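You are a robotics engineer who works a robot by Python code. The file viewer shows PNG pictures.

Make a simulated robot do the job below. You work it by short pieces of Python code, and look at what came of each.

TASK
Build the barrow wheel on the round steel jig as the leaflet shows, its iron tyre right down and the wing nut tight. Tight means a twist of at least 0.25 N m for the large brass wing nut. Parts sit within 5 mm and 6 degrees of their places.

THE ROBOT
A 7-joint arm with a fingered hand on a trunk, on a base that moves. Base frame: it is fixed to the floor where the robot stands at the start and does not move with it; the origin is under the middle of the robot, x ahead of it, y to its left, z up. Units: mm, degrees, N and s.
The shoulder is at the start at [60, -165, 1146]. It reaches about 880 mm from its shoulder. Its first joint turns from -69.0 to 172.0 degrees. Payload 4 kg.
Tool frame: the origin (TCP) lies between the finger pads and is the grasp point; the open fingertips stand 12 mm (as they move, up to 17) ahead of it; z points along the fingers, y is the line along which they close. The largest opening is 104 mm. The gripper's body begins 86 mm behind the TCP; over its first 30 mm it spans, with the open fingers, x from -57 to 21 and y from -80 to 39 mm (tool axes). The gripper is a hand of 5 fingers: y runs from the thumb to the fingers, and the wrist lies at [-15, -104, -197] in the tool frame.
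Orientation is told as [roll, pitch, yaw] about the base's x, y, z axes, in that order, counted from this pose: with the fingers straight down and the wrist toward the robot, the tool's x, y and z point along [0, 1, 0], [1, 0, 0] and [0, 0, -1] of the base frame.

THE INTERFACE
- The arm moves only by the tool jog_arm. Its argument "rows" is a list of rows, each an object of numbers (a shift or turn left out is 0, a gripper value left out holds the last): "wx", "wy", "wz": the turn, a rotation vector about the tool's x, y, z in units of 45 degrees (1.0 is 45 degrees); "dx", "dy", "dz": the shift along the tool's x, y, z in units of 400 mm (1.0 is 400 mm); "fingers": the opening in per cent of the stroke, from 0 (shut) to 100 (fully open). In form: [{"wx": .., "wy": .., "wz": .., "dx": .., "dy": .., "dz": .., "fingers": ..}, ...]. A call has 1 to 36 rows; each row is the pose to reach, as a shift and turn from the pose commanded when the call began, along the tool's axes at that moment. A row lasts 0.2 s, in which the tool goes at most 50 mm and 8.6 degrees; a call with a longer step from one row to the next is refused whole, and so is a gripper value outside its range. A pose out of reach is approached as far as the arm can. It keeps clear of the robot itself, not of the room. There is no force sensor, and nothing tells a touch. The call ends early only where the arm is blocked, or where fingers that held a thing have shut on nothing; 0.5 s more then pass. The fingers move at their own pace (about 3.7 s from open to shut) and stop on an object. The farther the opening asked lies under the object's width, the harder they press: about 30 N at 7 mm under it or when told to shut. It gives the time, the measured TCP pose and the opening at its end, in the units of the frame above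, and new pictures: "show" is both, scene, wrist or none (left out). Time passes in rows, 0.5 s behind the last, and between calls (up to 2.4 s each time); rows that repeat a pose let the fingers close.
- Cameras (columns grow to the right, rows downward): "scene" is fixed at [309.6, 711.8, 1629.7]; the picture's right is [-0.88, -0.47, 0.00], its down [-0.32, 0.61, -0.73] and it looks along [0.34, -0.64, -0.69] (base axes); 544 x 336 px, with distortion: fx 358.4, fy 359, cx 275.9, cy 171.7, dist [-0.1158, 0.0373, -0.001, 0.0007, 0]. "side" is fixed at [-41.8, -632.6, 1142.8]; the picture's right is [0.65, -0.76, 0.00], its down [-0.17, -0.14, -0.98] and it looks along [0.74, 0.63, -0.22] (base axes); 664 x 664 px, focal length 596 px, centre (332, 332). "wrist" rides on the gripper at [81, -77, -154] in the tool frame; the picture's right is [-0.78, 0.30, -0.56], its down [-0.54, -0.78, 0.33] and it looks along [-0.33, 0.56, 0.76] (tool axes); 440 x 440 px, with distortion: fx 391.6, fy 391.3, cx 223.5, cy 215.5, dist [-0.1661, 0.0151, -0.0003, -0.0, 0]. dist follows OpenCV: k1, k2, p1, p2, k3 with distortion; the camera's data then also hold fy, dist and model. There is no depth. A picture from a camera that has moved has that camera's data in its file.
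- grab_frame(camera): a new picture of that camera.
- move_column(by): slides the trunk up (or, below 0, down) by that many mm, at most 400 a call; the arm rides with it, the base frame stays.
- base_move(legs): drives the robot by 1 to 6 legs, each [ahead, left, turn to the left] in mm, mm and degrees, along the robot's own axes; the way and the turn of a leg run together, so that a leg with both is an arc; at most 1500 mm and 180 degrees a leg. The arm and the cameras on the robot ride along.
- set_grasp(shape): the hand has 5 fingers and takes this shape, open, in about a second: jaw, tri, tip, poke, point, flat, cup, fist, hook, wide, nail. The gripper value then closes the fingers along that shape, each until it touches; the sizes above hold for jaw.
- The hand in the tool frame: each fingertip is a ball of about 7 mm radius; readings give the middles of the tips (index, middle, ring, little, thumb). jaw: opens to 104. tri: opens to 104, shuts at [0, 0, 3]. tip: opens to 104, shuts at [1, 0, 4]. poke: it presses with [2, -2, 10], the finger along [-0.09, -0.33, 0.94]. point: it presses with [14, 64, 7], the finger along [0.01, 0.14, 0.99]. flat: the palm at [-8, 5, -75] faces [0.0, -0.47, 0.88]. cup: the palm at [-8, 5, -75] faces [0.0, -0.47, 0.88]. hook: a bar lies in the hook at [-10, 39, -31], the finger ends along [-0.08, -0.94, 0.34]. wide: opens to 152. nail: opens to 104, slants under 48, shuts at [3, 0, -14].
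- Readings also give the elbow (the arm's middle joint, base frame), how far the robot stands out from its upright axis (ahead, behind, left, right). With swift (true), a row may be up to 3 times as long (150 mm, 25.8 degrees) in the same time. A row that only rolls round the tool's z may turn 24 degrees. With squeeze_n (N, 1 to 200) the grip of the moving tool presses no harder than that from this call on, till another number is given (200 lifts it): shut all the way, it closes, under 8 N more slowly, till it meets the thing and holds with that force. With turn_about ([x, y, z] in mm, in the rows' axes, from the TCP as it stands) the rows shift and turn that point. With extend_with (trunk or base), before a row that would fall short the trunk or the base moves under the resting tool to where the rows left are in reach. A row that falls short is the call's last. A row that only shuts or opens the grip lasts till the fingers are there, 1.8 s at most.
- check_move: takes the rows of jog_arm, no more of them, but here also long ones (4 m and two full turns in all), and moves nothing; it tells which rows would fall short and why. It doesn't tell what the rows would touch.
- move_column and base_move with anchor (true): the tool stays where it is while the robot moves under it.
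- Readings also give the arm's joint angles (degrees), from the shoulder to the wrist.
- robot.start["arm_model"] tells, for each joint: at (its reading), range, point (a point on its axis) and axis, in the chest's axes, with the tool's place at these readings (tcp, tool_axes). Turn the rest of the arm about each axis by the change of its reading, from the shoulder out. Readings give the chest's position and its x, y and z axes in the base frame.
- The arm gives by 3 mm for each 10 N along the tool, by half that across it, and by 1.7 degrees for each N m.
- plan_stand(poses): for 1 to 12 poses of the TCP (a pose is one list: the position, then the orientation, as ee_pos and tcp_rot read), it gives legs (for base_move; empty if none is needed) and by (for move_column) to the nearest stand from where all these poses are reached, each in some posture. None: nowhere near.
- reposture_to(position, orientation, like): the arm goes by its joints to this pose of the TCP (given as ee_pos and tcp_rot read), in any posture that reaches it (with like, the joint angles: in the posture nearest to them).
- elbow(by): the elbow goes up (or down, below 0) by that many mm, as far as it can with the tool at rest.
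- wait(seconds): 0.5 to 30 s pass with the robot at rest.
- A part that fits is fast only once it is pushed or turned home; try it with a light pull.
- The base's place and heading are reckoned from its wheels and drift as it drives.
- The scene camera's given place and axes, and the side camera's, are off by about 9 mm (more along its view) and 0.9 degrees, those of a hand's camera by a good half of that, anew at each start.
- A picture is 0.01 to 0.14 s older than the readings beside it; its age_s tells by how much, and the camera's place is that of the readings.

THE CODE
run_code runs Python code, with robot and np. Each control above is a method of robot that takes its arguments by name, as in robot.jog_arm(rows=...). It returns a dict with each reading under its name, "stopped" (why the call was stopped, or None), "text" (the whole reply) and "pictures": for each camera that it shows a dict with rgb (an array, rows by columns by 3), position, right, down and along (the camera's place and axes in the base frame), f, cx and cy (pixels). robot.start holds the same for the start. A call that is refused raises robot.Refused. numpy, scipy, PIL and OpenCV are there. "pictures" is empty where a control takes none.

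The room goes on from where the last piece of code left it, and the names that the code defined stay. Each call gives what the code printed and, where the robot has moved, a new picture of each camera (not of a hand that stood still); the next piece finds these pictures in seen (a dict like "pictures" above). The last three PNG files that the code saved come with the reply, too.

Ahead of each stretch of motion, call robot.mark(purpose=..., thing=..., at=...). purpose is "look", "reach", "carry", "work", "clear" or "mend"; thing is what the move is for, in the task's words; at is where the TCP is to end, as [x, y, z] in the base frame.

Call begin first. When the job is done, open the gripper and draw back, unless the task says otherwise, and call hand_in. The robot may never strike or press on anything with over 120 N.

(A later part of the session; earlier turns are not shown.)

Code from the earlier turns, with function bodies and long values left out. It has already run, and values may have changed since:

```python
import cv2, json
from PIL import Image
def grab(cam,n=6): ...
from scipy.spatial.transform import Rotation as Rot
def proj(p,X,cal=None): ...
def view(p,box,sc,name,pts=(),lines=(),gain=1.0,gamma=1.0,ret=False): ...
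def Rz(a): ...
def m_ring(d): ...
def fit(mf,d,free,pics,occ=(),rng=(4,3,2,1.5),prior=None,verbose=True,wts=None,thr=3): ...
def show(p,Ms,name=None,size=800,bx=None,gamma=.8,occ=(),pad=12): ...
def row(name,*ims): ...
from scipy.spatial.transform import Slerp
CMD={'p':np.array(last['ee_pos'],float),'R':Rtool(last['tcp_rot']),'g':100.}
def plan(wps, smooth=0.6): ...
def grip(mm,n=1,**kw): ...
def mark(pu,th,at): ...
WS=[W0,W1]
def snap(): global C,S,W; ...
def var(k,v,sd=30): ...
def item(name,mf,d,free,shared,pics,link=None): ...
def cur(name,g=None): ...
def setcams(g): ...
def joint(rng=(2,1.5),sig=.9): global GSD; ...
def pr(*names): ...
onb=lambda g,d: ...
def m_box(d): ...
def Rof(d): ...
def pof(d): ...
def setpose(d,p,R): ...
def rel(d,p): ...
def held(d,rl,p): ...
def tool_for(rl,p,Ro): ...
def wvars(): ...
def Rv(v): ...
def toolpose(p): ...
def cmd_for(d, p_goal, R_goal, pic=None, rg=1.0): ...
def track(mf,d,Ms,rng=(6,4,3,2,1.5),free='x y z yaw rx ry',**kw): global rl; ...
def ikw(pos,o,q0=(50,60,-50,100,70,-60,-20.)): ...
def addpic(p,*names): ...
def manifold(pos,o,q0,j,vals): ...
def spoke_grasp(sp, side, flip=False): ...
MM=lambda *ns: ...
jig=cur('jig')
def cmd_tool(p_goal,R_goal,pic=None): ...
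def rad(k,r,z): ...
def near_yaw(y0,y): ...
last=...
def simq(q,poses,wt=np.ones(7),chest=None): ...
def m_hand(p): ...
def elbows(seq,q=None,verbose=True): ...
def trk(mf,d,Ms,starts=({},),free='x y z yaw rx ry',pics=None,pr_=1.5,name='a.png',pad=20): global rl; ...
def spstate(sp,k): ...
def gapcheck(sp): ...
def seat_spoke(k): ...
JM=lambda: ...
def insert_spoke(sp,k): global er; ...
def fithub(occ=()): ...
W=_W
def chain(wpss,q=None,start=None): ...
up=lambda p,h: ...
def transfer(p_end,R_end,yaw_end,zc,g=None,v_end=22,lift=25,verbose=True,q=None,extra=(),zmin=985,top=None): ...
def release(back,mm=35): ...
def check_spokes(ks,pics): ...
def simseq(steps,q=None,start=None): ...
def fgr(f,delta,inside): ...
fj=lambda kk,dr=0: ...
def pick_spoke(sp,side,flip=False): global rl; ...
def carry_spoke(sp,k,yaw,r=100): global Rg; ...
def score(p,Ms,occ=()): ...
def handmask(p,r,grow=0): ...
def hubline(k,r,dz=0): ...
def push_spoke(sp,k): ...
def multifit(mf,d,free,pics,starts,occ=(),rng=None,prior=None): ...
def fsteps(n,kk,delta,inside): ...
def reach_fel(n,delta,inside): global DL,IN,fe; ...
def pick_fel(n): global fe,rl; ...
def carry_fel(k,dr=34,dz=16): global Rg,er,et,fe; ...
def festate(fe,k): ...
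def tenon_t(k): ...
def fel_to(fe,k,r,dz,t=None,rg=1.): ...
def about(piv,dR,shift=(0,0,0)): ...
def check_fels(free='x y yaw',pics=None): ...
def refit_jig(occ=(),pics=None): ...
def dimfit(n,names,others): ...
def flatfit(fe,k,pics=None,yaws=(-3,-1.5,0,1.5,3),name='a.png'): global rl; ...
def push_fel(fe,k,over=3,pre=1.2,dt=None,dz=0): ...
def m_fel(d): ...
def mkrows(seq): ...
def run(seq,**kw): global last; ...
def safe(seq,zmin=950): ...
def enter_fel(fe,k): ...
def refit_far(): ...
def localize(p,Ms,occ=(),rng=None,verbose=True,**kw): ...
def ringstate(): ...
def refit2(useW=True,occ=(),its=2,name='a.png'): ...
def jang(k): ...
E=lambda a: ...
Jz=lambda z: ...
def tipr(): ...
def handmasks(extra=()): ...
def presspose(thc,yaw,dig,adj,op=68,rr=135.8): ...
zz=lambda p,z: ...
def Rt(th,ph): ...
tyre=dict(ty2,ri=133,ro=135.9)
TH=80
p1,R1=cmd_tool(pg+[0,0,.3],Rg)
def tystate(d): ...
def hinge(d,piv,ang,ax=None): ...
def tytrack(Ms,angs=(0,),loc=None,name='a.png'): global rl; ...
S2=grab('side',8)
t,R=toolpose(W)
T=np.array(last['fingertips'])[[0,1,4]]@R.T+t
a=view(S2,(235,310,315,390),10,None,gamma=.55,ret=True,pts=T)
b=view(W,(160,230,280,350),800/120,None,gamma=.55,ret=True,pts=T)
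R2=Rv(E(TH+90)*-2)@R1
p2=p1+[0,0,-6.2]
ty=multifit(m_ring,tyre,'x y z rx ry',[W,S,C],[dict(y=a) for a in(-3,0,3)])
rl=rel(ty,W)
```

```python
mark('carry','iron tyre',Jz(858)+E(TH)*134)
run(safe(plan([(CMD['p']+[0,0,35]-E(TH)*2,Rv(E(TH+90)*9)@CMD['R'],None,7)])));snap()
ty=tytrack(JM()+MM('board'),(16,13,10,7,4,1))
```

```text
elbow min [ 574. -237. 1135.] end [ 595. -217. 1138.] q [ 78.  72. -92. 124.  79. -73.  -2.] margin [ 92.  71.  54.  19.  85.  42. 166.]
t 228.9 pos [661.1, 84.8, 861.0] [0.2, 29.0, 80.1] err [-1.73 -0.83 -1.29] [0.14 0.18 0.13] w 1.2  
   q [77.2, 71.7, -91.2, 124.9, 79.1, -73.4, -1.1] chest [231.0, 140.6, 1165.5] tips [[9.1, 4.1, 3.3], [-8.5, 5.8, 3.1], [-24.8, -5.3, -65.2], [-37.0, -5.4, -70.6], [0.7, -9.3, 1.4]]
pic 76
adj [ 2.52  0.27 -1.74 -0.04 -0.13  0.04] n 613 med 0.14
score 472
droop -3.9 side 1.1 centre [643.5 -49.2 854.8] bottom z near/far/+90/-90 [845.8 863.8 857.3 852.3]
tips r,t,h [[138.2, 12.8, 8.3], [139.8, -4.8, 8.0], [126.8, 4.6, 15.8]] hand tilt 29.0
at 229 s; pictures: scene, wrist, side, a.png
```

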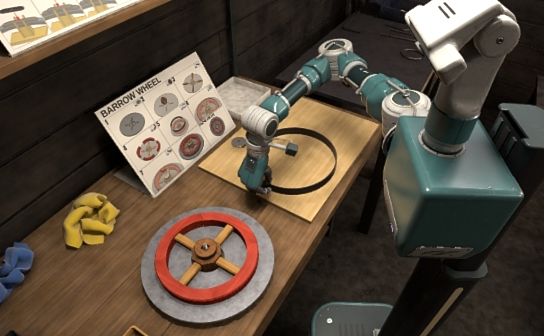

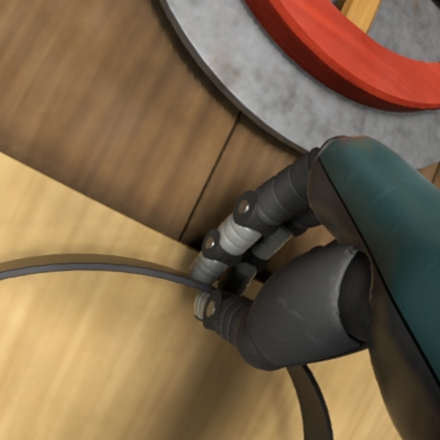

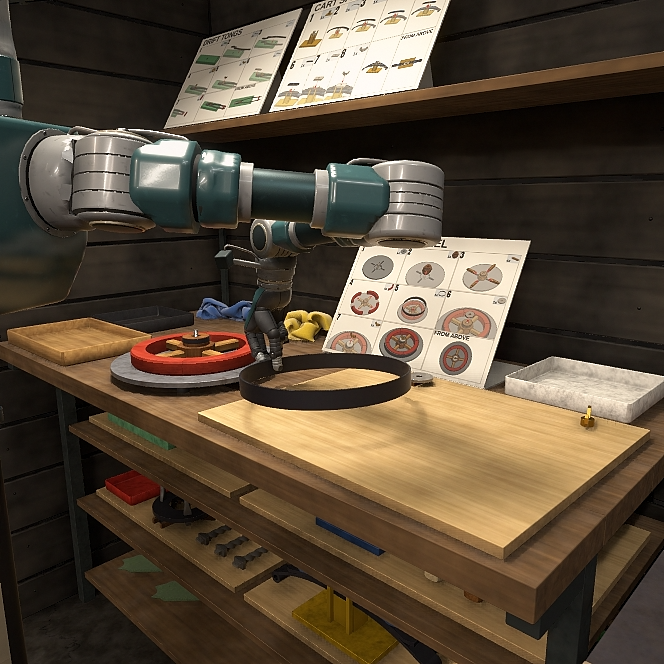

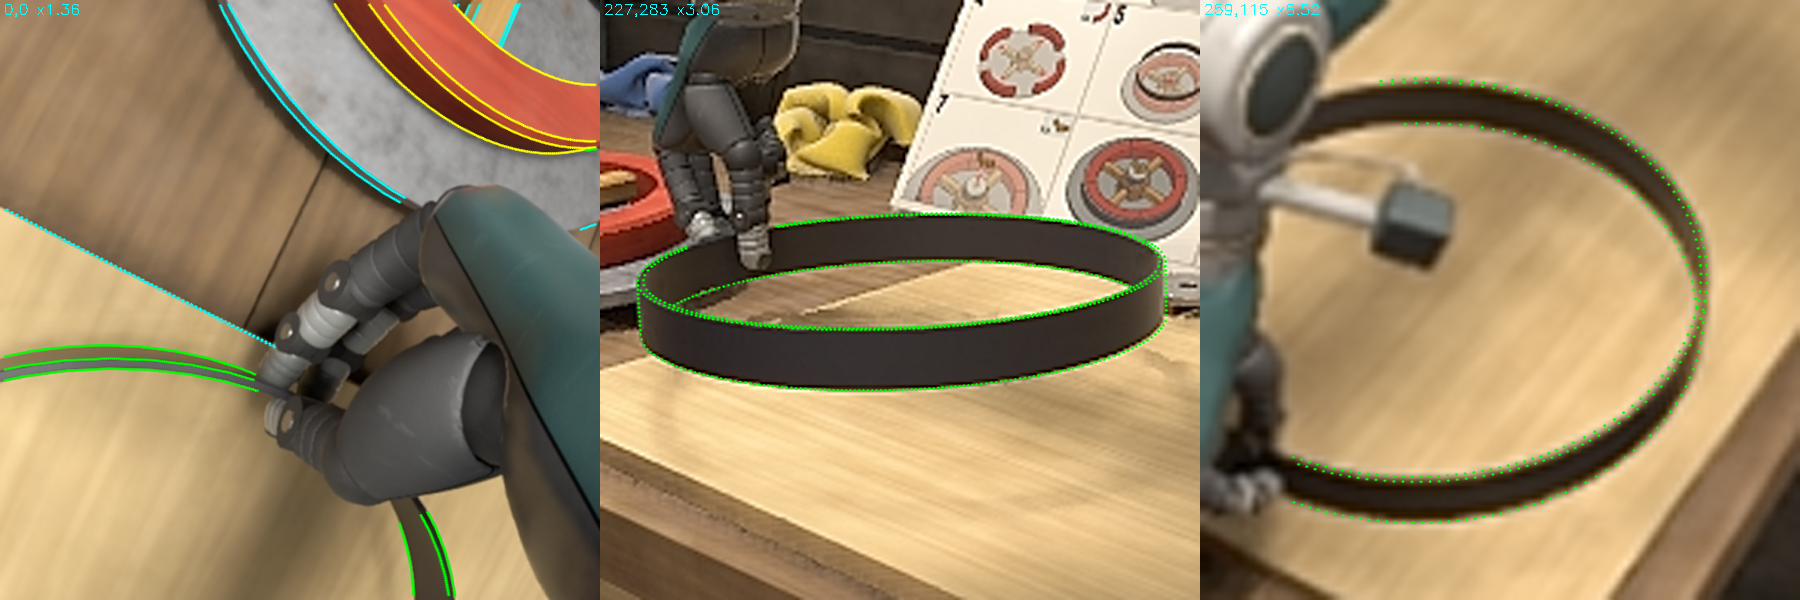

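```python
def ty_to(c,droop,side=0,rg=1.):
    n=Rv(E(TH)*side)@Rv(E(TH-90)*droop)@[0,0,1.];n0=Rof(ty)[:,2];ax=np.cross(n0,n);dR=Rot.from_rotvec(ax/np.linalg.norm(ax)*np.arcsin(np.linalg.norm(ax))).as_matrix()
    return cmd_for(ty,c,dR@Rof(ty),rg=rg)
p1,R1=ty_to(Jz(872),1.5);p1=p1-[-.5,4,0];p0=CMD['p'];print(p1)
Rm=Slerp([0,1],Rot.from_matrix([CMD['R'],R1]))(.4).as_matrix()
sq=plan([(zz(p0,932),None,None,22),(zz(p1,932),Rm,None,36),(p1,R1,None,14)],1.0)
run(safe(sq));snap()
WS[-2]['adj_']=WS[-2]['adj'].copy();WS[-2]['adj']=np.array([2,4.3,-2,0,0,0.])
ty=tytrack(JM(),(0,2,4,-2));WS[-2]['adj']=WS[-2]['adj_'];print(pof(ty)-Jz(0))
```

```text
[713.07 480.15 892.13]
elbow min [ 667.  146. 1126.] end [ 667.  146. 1126.] q [ 83.   6. -88.  65.  81. -75.   4.] margin [ 83.  28.  56.  18.  77.  32. 161.]
t 233.6 pos [713.4, 480.1, 891.6] [-0.9, 23.8, 79.5] err [ 0.33 -0.05 -0.53] [-0.01  0.27  0.07] w 1.3  
   q [85.6, 6.4, -90.0, 65.7, 84.1, -74.6, 4.7] chest [230.0, 144.6, 1156.0] tips [[9.1, 4.1, 3.3], [-8.5, 5.8, 3.1], [-24.8, -5.3, -65.2], [-37.0, -5.4, -70.6], [0.7, -9.3, 1.4]]
pic 77
adj [ 2.07  3.21 -0.83  0.27  0.05 -0.05] n 850 med 0.23
score 469
droop 1.4 side 0.3 centre [697.2 349.8 872.5] bottom z near/far/+90/-90 [875.7 869.3 873.3 871.7]
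tips r,t,h [[138.0, 14.3, 9.9], [139.6, -3.3, 9.7], [126.6, 6.1, 17.4]] hand tilt 23.5
[  3.67  -0.41 872.49]
at 234 s; pictures: scene, wrist, side, a.png
```

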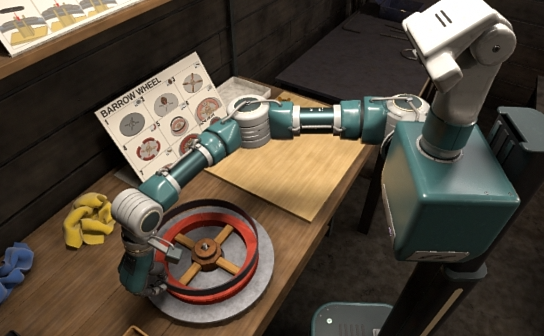

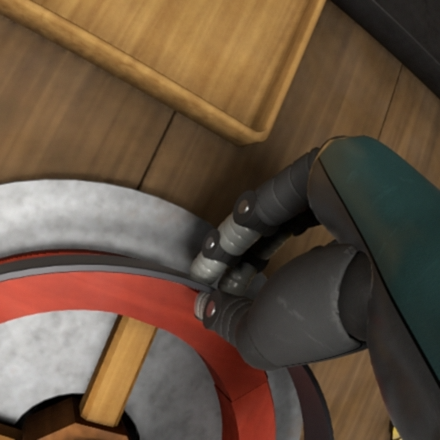

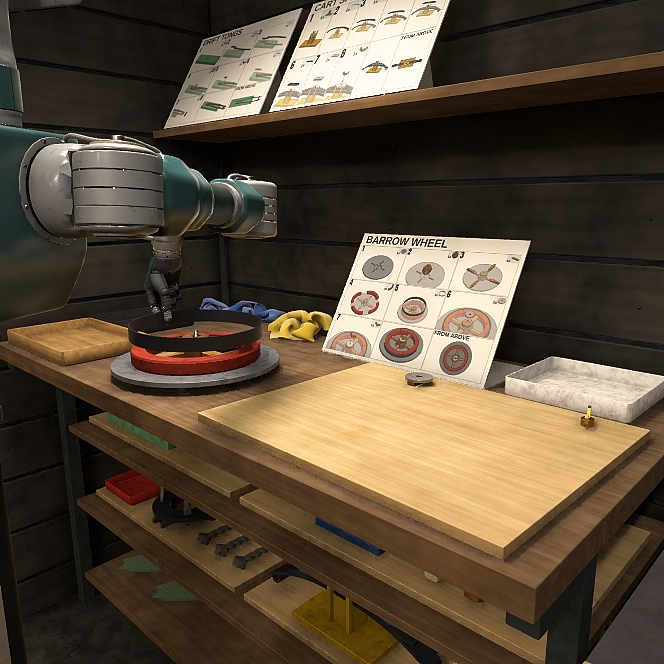

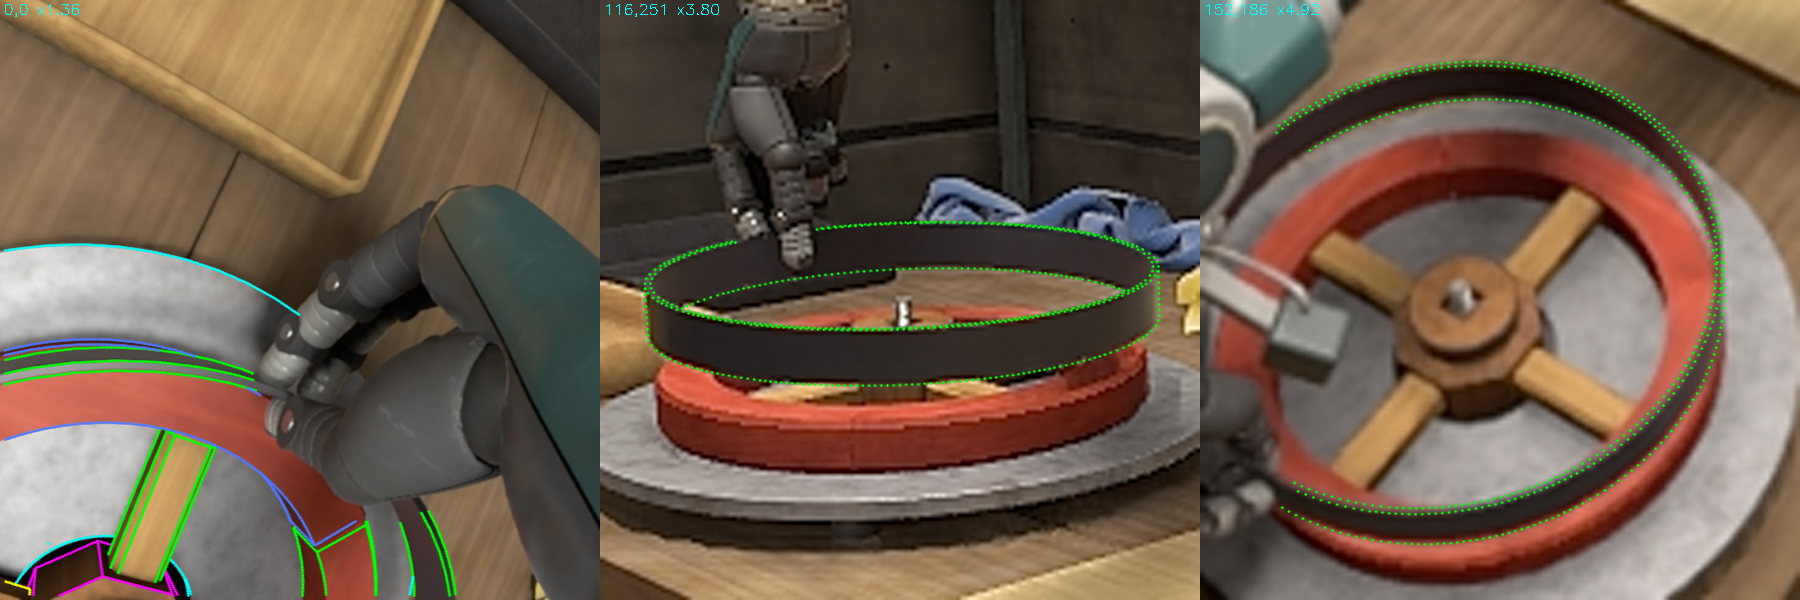

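```python
p1,R1=ty_to(Jz(857),1.5)
run(safe(plan([(p1+[0,0,5],R1,None,6),(p1,R1,None,3)])));snap()
ty=tytrack(JM(),(0,1,-1));print(pof(ty)-Jz(0))
d_=fit(m_ring,ty,'x y z rx ry',[S,C],JM(),(2,1.5,1.5));print(pof(d_)-Jz(0))
```

```text
elbow min [ 668.  146. 1122.] end [ 668.  146. 1122.] q [ 85.   7. -91.  67.  83. -73.   6.] margin [ 84.  30.  56.  64.  80.  41. 166.]
t 235.5 pos [709.2, 480.1, 875.2] [-1.5, 23.4, 79.1] err [-0.11 -0.43 -1.74] [ 0.2   0.   -0.08] w 1.4  
   q [84.3, 6.5, -90.7, 66.5, 82.4, -73.0, 5.6] chest [229.9, 144.6, 1155.9] tips [[8.5, 3.8, 2.8], [-8.5, 5.8, 3.1], [-24.8, -5.3, -65.2], [-37.0, -5.4, -70.6], [0.7, -9.3, 1.4]]
pic 78
adj [ 2.89  3.5   0.68  0.23 -0.02 -0.02] n 709 med 0.24
score 377
droop 2.4 side -1.1 centre [692.1 351.7 855. ] bottom z near/far/+90/-90 [860.6 849.4 852.4 857.6]
tips r,t,h [[137.8, 11.0, 10.8], [139.4, -6.1, 9.7], [126.6, 3.3, 17.7]] hand tilt 23.1
[ -1.49   1.49 854.98]
{'x': 692.46, 'y': 351.85, 'z': 854.91, 'rx': 2.11, 'ry': -1.53} n 1012 med 0.36
[ -1.09   1.63 854.91]
at 236 s; pictures: scene, wrist, side, a.png
```

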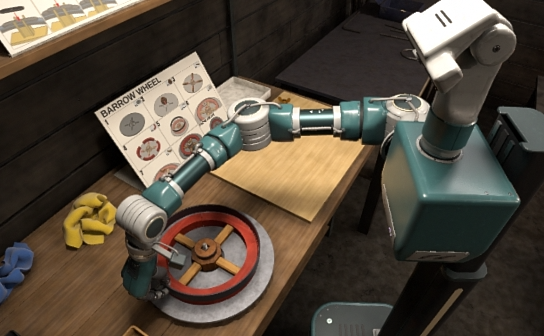

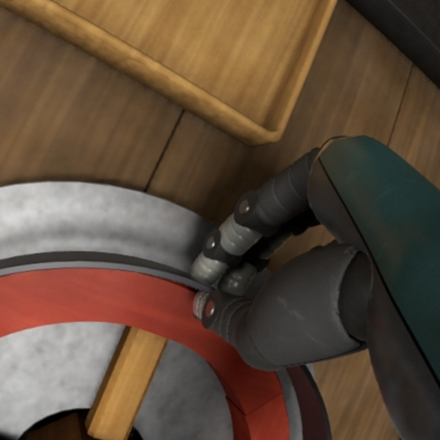

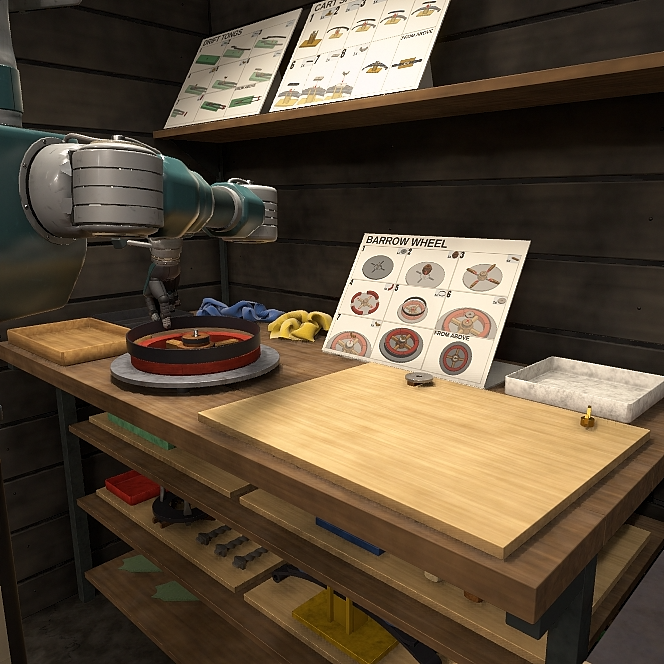

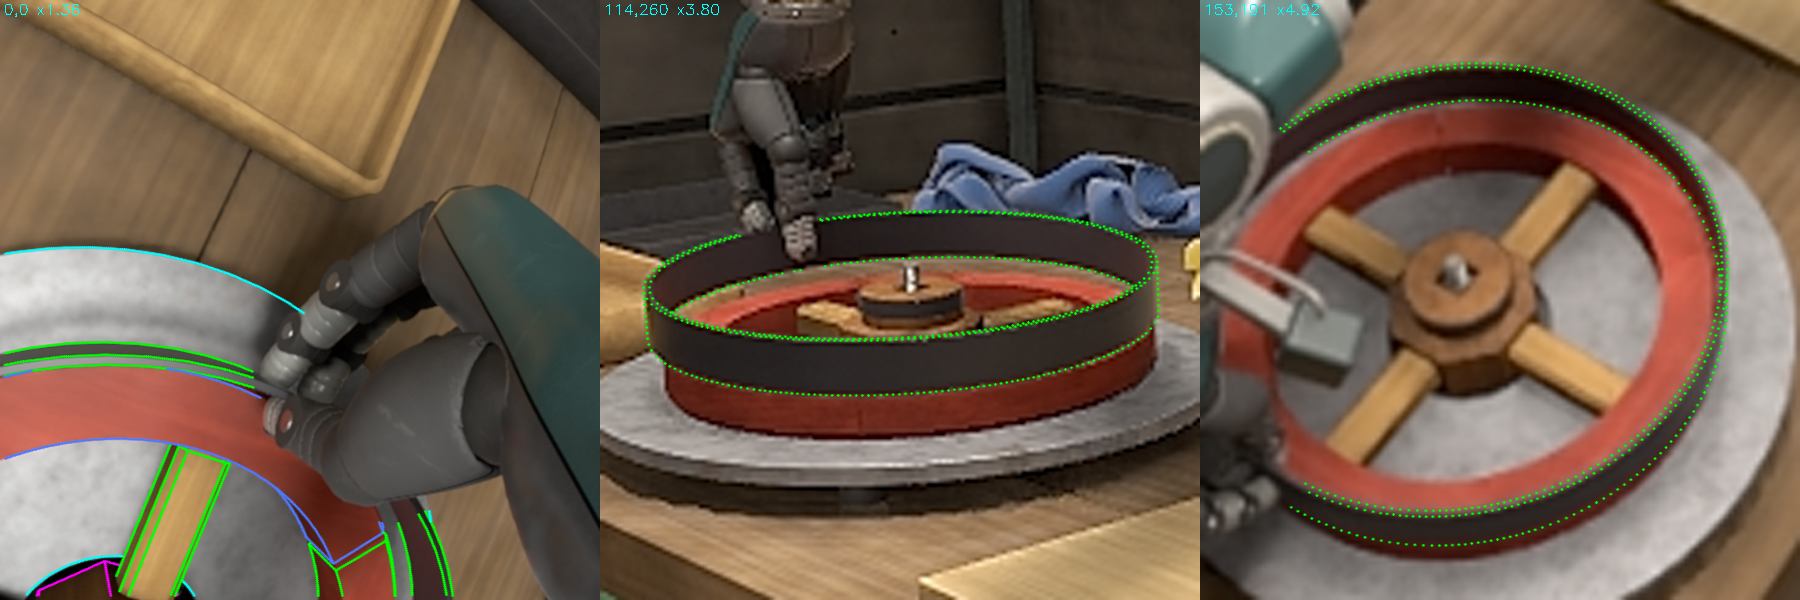

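```python
pa,Ra=ty_to(Jz(852)+[-.3,0,0],2.4,-.5);pb,Rb=ty_to(Jz(837)+[-.3,0,0],2.8,-.3)
run(safe(plan([(pa,Ra,None,2),(pb,Rb,None,3)])));snap()
ty=tytrack(JM(),(0,-1.5,-3,1.5));print(pof(ty)-Jz(0))
```

```text
elbow min [ 667.  144. 1112.] end [ 667.  144. 1112.] q [ 83.   7. -91.  66.  82. -71.   5.] margin [ 86.  30.  56.  64.  81.  42. 167.]
t 237.4 pos [710.7, 478.5, 859.4] [-0.5, 22.9, 79.6] err [ 0.03 -0.35 -0.54] [ 0.33  0.09 -0.02] w 1.2  
   q [82.5, 6.9, -90.6, 65.9, 82.1, -71.6, 4.7] chest [230.0, 144.5, 1155.9] tips [[8.5, 3.8, 2.8], [-8.1, 7.1, 3.2], [-24.8, -5.3, -65.2], [-37.0, -5.4, -70.6], [0.7, -9.3, 1.4]]
pic 79
adj [ 2.2   3.25  0.07  0.15 -0.02 -0.07] n 703 med 0.25
score 288
droop 3.1 side 1.7 centre [693.5 350.1 837.3] bottom z near/far/+90/-90 [844.5 830.1 841.3 833.3]
tips r,t,h [[137.8, 12.5, 10.0], [140.5, -4.2, 8.8], [126.6, 5.0, 17.2]] hand tilt 22.8
[ -0.02  -0.16 837.32]
at 237 s; pictures: scene, wrist, side, a.png
```

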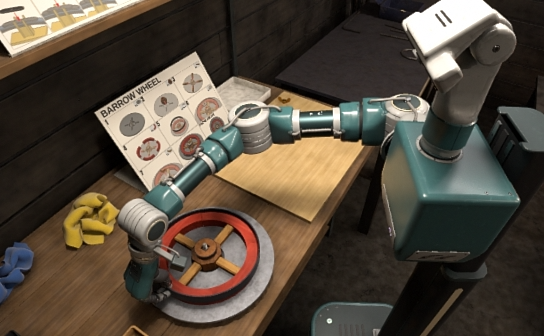

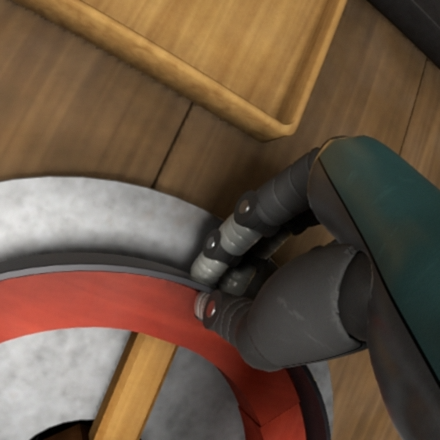

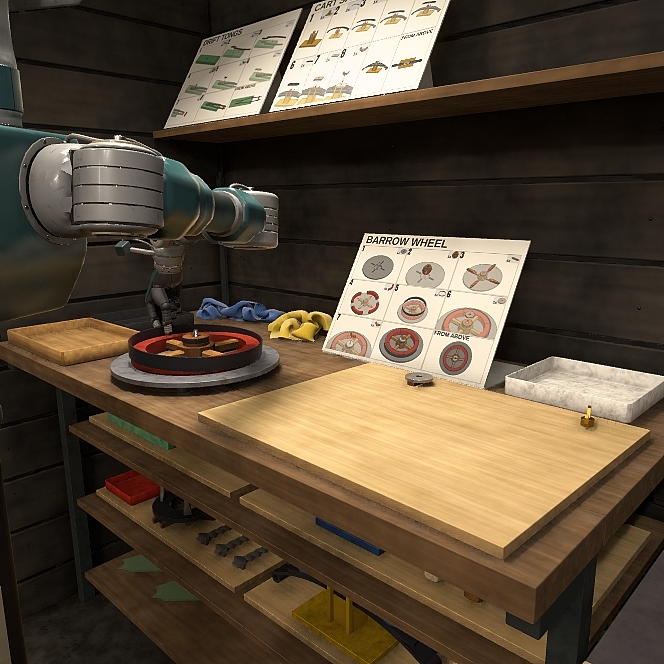

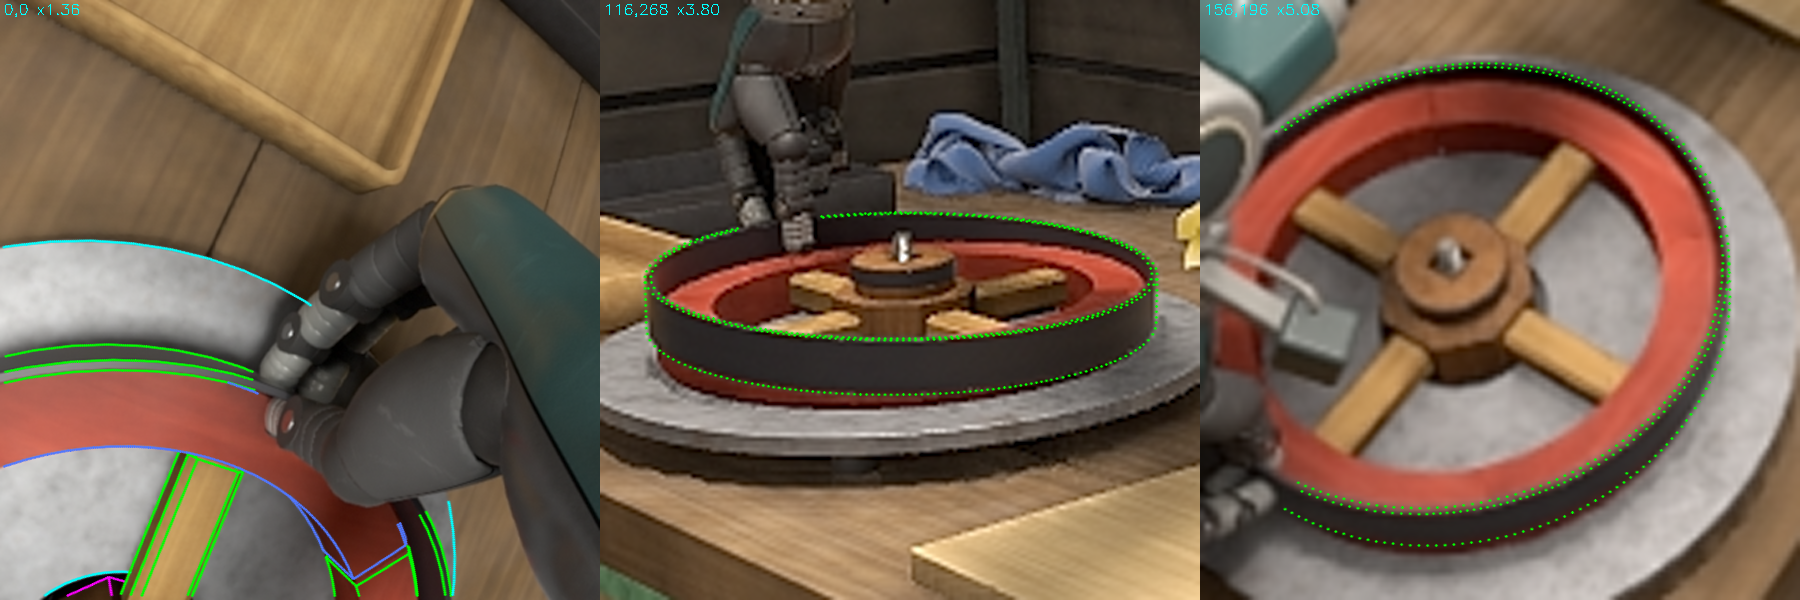

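```python
mark('clear','iron tyre',CMD['p']);release(np.array([0,0,-1.5]),16);snap();handmasks()
def tyfit(starts=((823.3,0,0),(827,0,0),(830,2,1),(834,3,1.5),(837,3,1.7)),useW=True,name='a.png'):
    best=None;pics=[W,S,C] if useW else [S,C]
    for z,dr,sd in starts:
        d=setpose(tyre,Jz(z),Rv(E(TH)*sd)@Rv(E(TH-90)*dr))
        d=fit(m_ring,d,'x y z rx ry',pics,JM(),(3,2,1.5),prior=dict(x=.3,y=.3),verbose=False);sc=sum(score(p,[m_ring(d)],JM()) for p in pics)
        if best is None or sc>best[0]: best=(sc,d)
    d=best[1];print('score',round(best[0]),'centre',pof(d)-Jz(0),'gap at 0,45,..',np.round([(pof(d)+Rof(d)@Rz(-d['yaw'])@E(a)*134)[2]-jig['z'] for a in range(0,360,45)],1))
    row(name,show(W,[m_ring(d)]+JM(),size=600,bx=(0,0,440,440)),show(S,[m_ring(d)],size=600,occ=JM()),show(C,[m_ring(d)],size=600,occ=JM()));return d
W['adj']=WS[-2]['adj'].copy();localize(W,JM(),[m_ring(ty)],rng=(3,2,1.5));ty=tyfit()
```

```text
t 239.1 pos [710.6, 477.7, 858.1] [-0.6, 23.3, 79.5] err [-0.07 -1.15 -0.34] [-0.08  0.07 -0.08] w 18.8  
   q [82.3, 6.7, -90.8, 65.7, 81.9, -71.7, 4.7] chest [229.5, 143.6, 1155.4] tips [[9.1, 15.4, 4.0], [-7.8, 14.5, 3.9], [-25.1, -6.7, -57.8], [-38.1, -7.0, -63.4], [-0.6, -16.0, 1.2]]
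pic 80
adj [ 1.75  3.22 -2.2   0.13 -0.1  -0.27] n 697 med 0.25
score 325 centre [  0.17  -0.66 823.77] gap at 0,45,.. [-0.3  0.   0.7  1.3  1.5  1.2  0.5 -0.1]
at 239 s; pictures: scene, wrist, side, a.png
```

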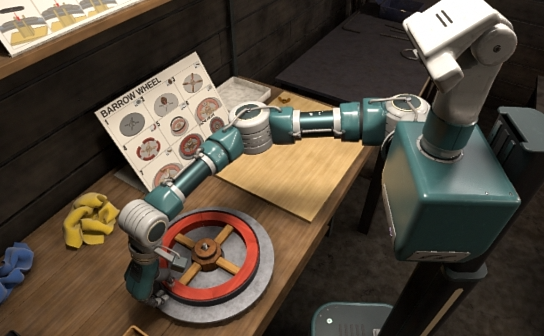

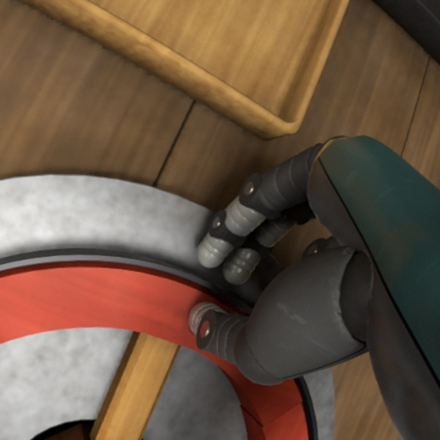

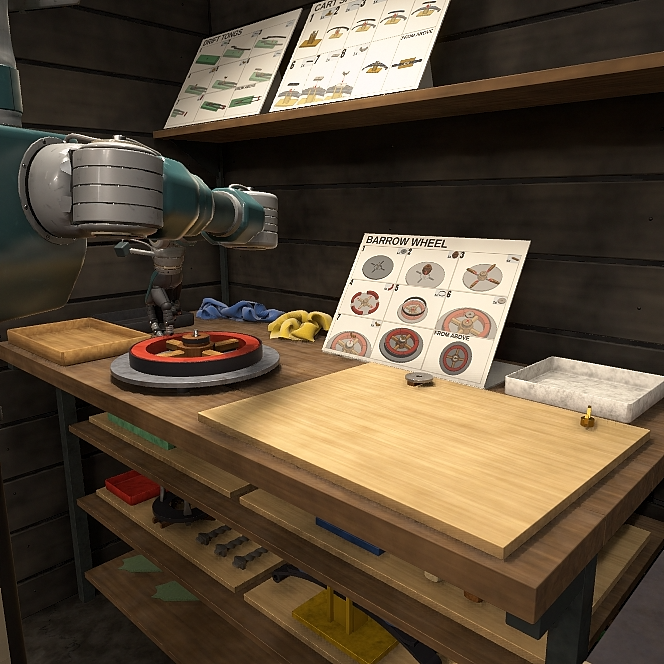

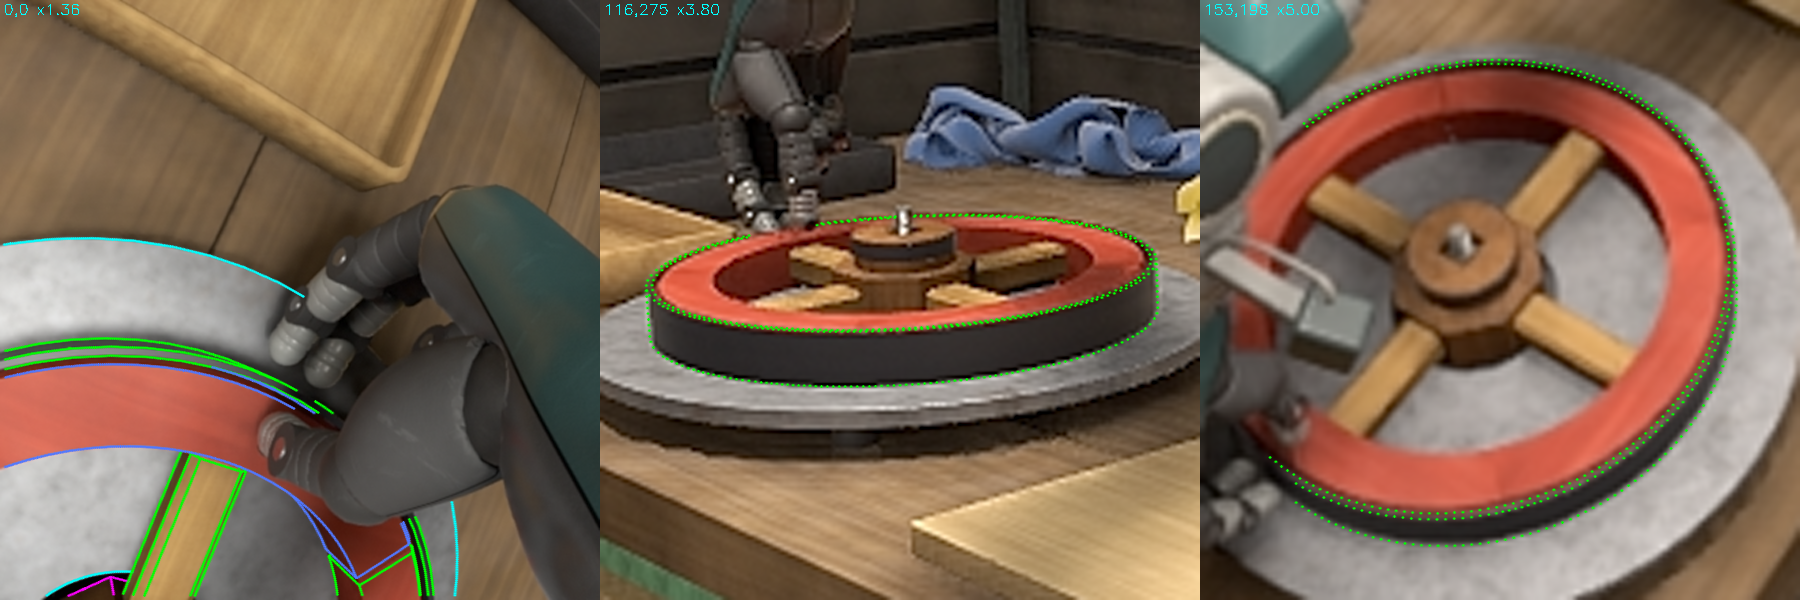

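```python
S2=grab('side',8);C2=grab('scene',8)
view(S2,(105,315,285,395),10,'a.png',gamma=.6)
print(cur('wash'));w_=fit(m_ring,cur('wash'),'x y',[S2,C2],rng=(3,2,1.5))
row('b.png',view(S2,(398,360,442,404),13,None,gamma=.7,ret=True),view(S2,(566,394,610,438),13,None,gamma=.7,ret=True),view(C2,(217,121,261,165),13,None,gamma=.7,ret=True))
pw=pof(cur('wash'));pn=np.array([838,-388,825.])
for nm,P in(('w',pw),('n',pn)):
    L=[]
    for i,p in enumerate(WS):
        u=proj(p,P);d=(P-p['position'])@p['along']
        if d>0 and d/np.linalg.norm(P-p['position'])>.75 and 10<u[0]<430 and 10<u[1]<430 and not('mask' in p and p['mask'][int(u[1]),int(u[0])]): L.append((round(np.linalg.norm(P-p['position'])),i,u.round().tolist()))
    print(nm,sorted(L))
```

```text
{'x': np.float64(866.4446733442179), 'y': np.float64(-83.47138617243513), 'z': np.float64(821.3806116354724), 'yaw': 0, 'ri': np.float64(5.265584489875017), 'ro': np.float64(26.418174123174854), 'H': 4, 'rx': 0, 'ry': 0}
{'x': 865.92, 'y': -84.18} n 305 med 0.24
w [(288, 3, [328.0, 411.0]), (288, 4, [328.0, 414.0]), (408, 41, [389.0, 135.0]), (505, 1, [195.0, 289.0])]
n [(242, 49, [327.0, 405.0]), (271, 48, [275.0, 404.0]), (697, 0, [224.0, 83.0])]
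at 239 s; pictures: a.png, b.png
```

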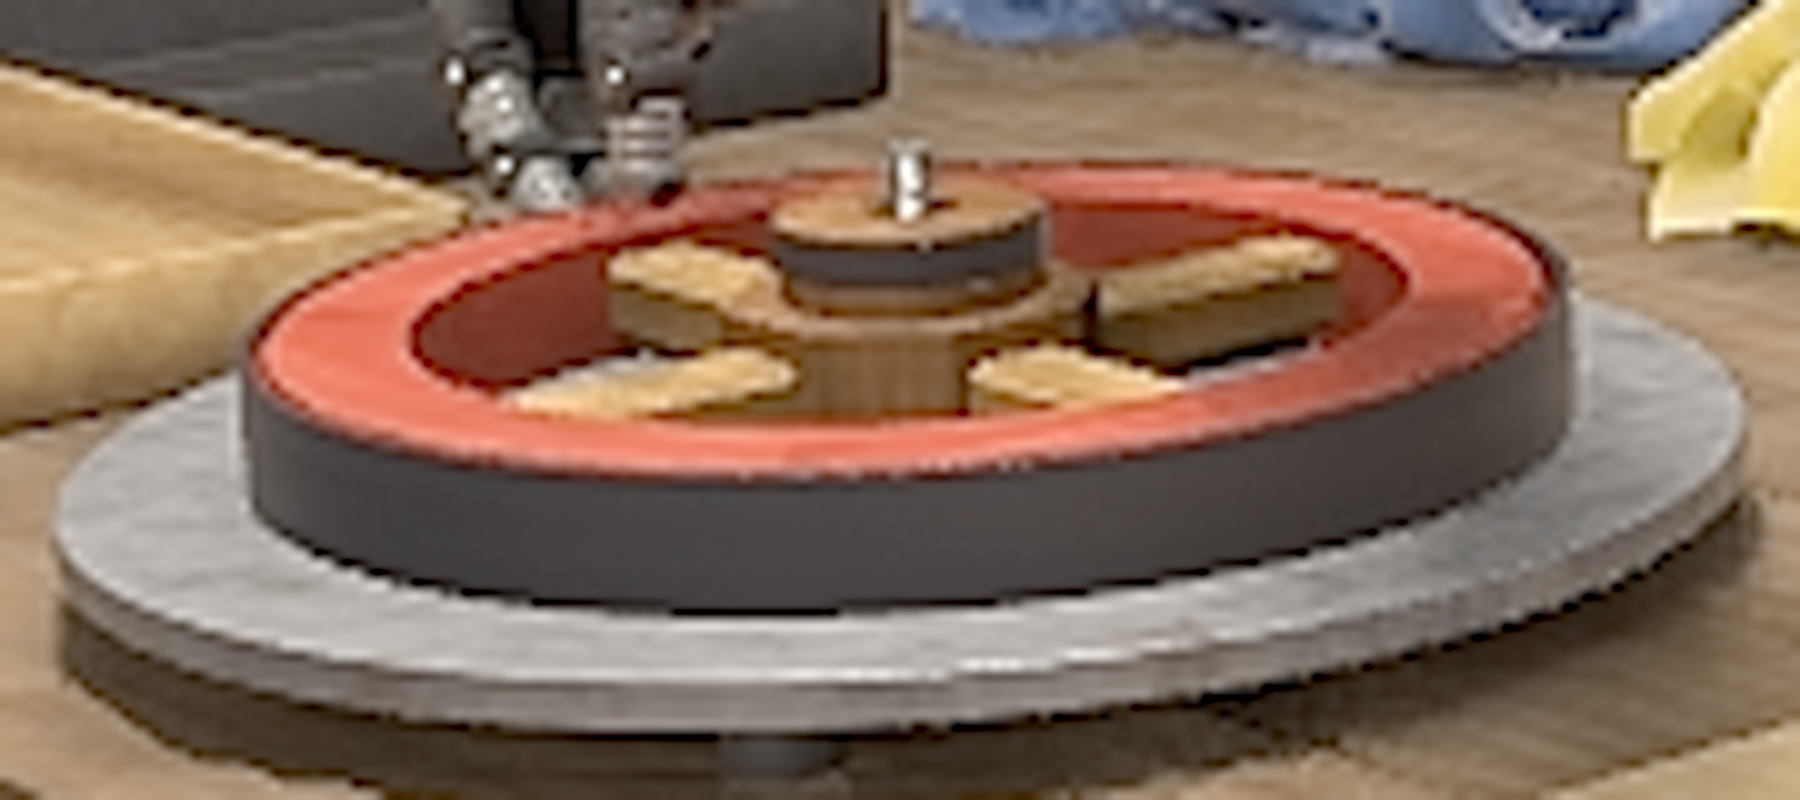

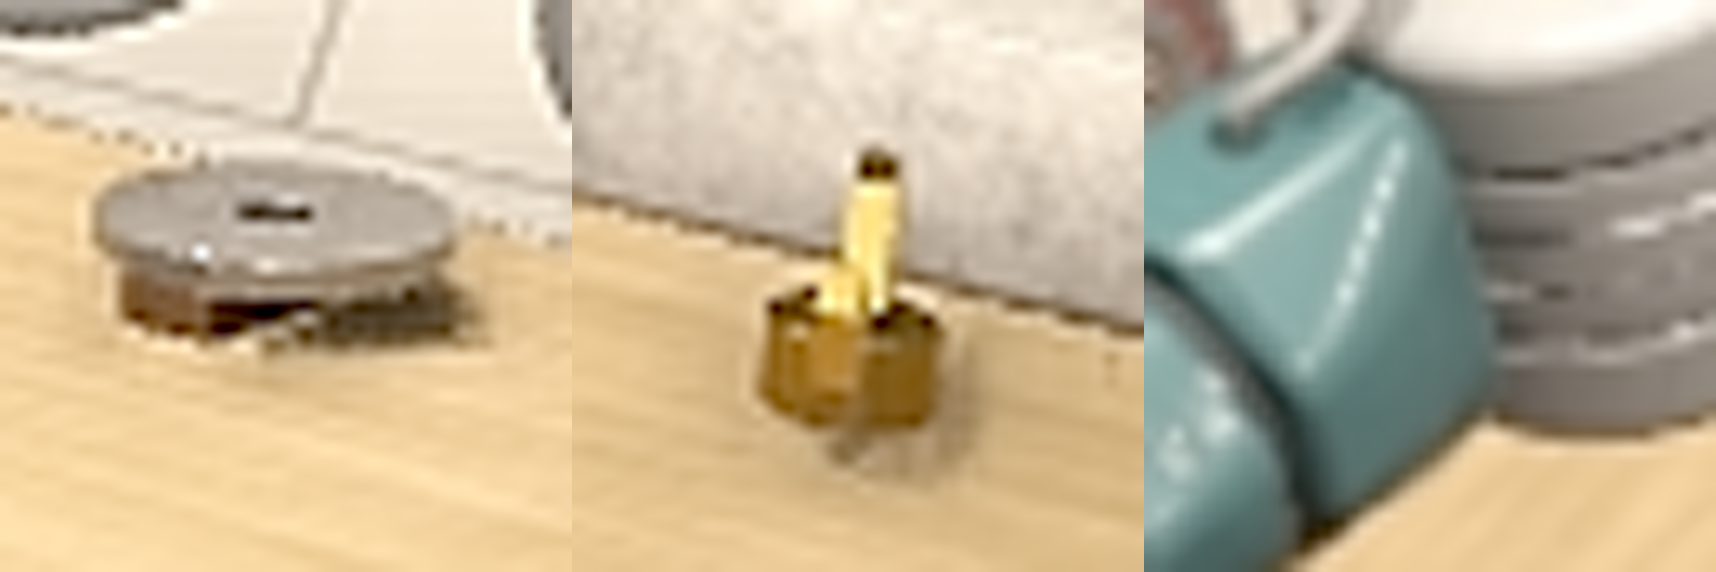

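```python
def crop(p,P,mm,size=450,gamma=.7,**kw):
    u=proj(p,P);h=int(mm*p['f']/np.linalg.norm(P-p['position']));H,W_=p['rgb'].shape[:2]
    x0=int(np.clip(u[0]-h,0,W_-2*h));y0=int(np.clip(u[1]-h,0,H-2*h))
    return cv2.resize(view(p,(x0,y0,x0+2*h,y0+2*h),size/(2*h),None,gamma=gamma,ret=True,**kw),(size,size))
A=np.hstack([crop(WS[i],pw,55) for i in(3,41,1)]+[crop(WS[76]['C'],pw,55)])
B=np.hstack([crop(WS[i],pn,45) for i in(49,48,0)]+[crop(C2,pn,45)])
Image.fromarray(np.vstack([A,B])).save('a.png')
for i in (3,41,1,49,48,0): print(i,WS[i]['position'].round())
view(S2,(320,230,535,392),8,'b.png',gamma=1.3)
```

```text
3 [ 698.   51. 1012.]
41 [ 537. -259.  986.]
1 [ 614.   10. 1249.]
49 [ 746. -231.  984.]
48 [ 749. -233. 1028.]
0 [ 295. -283. 1249.]
at 239 s; pictures: a.png, b.png
```

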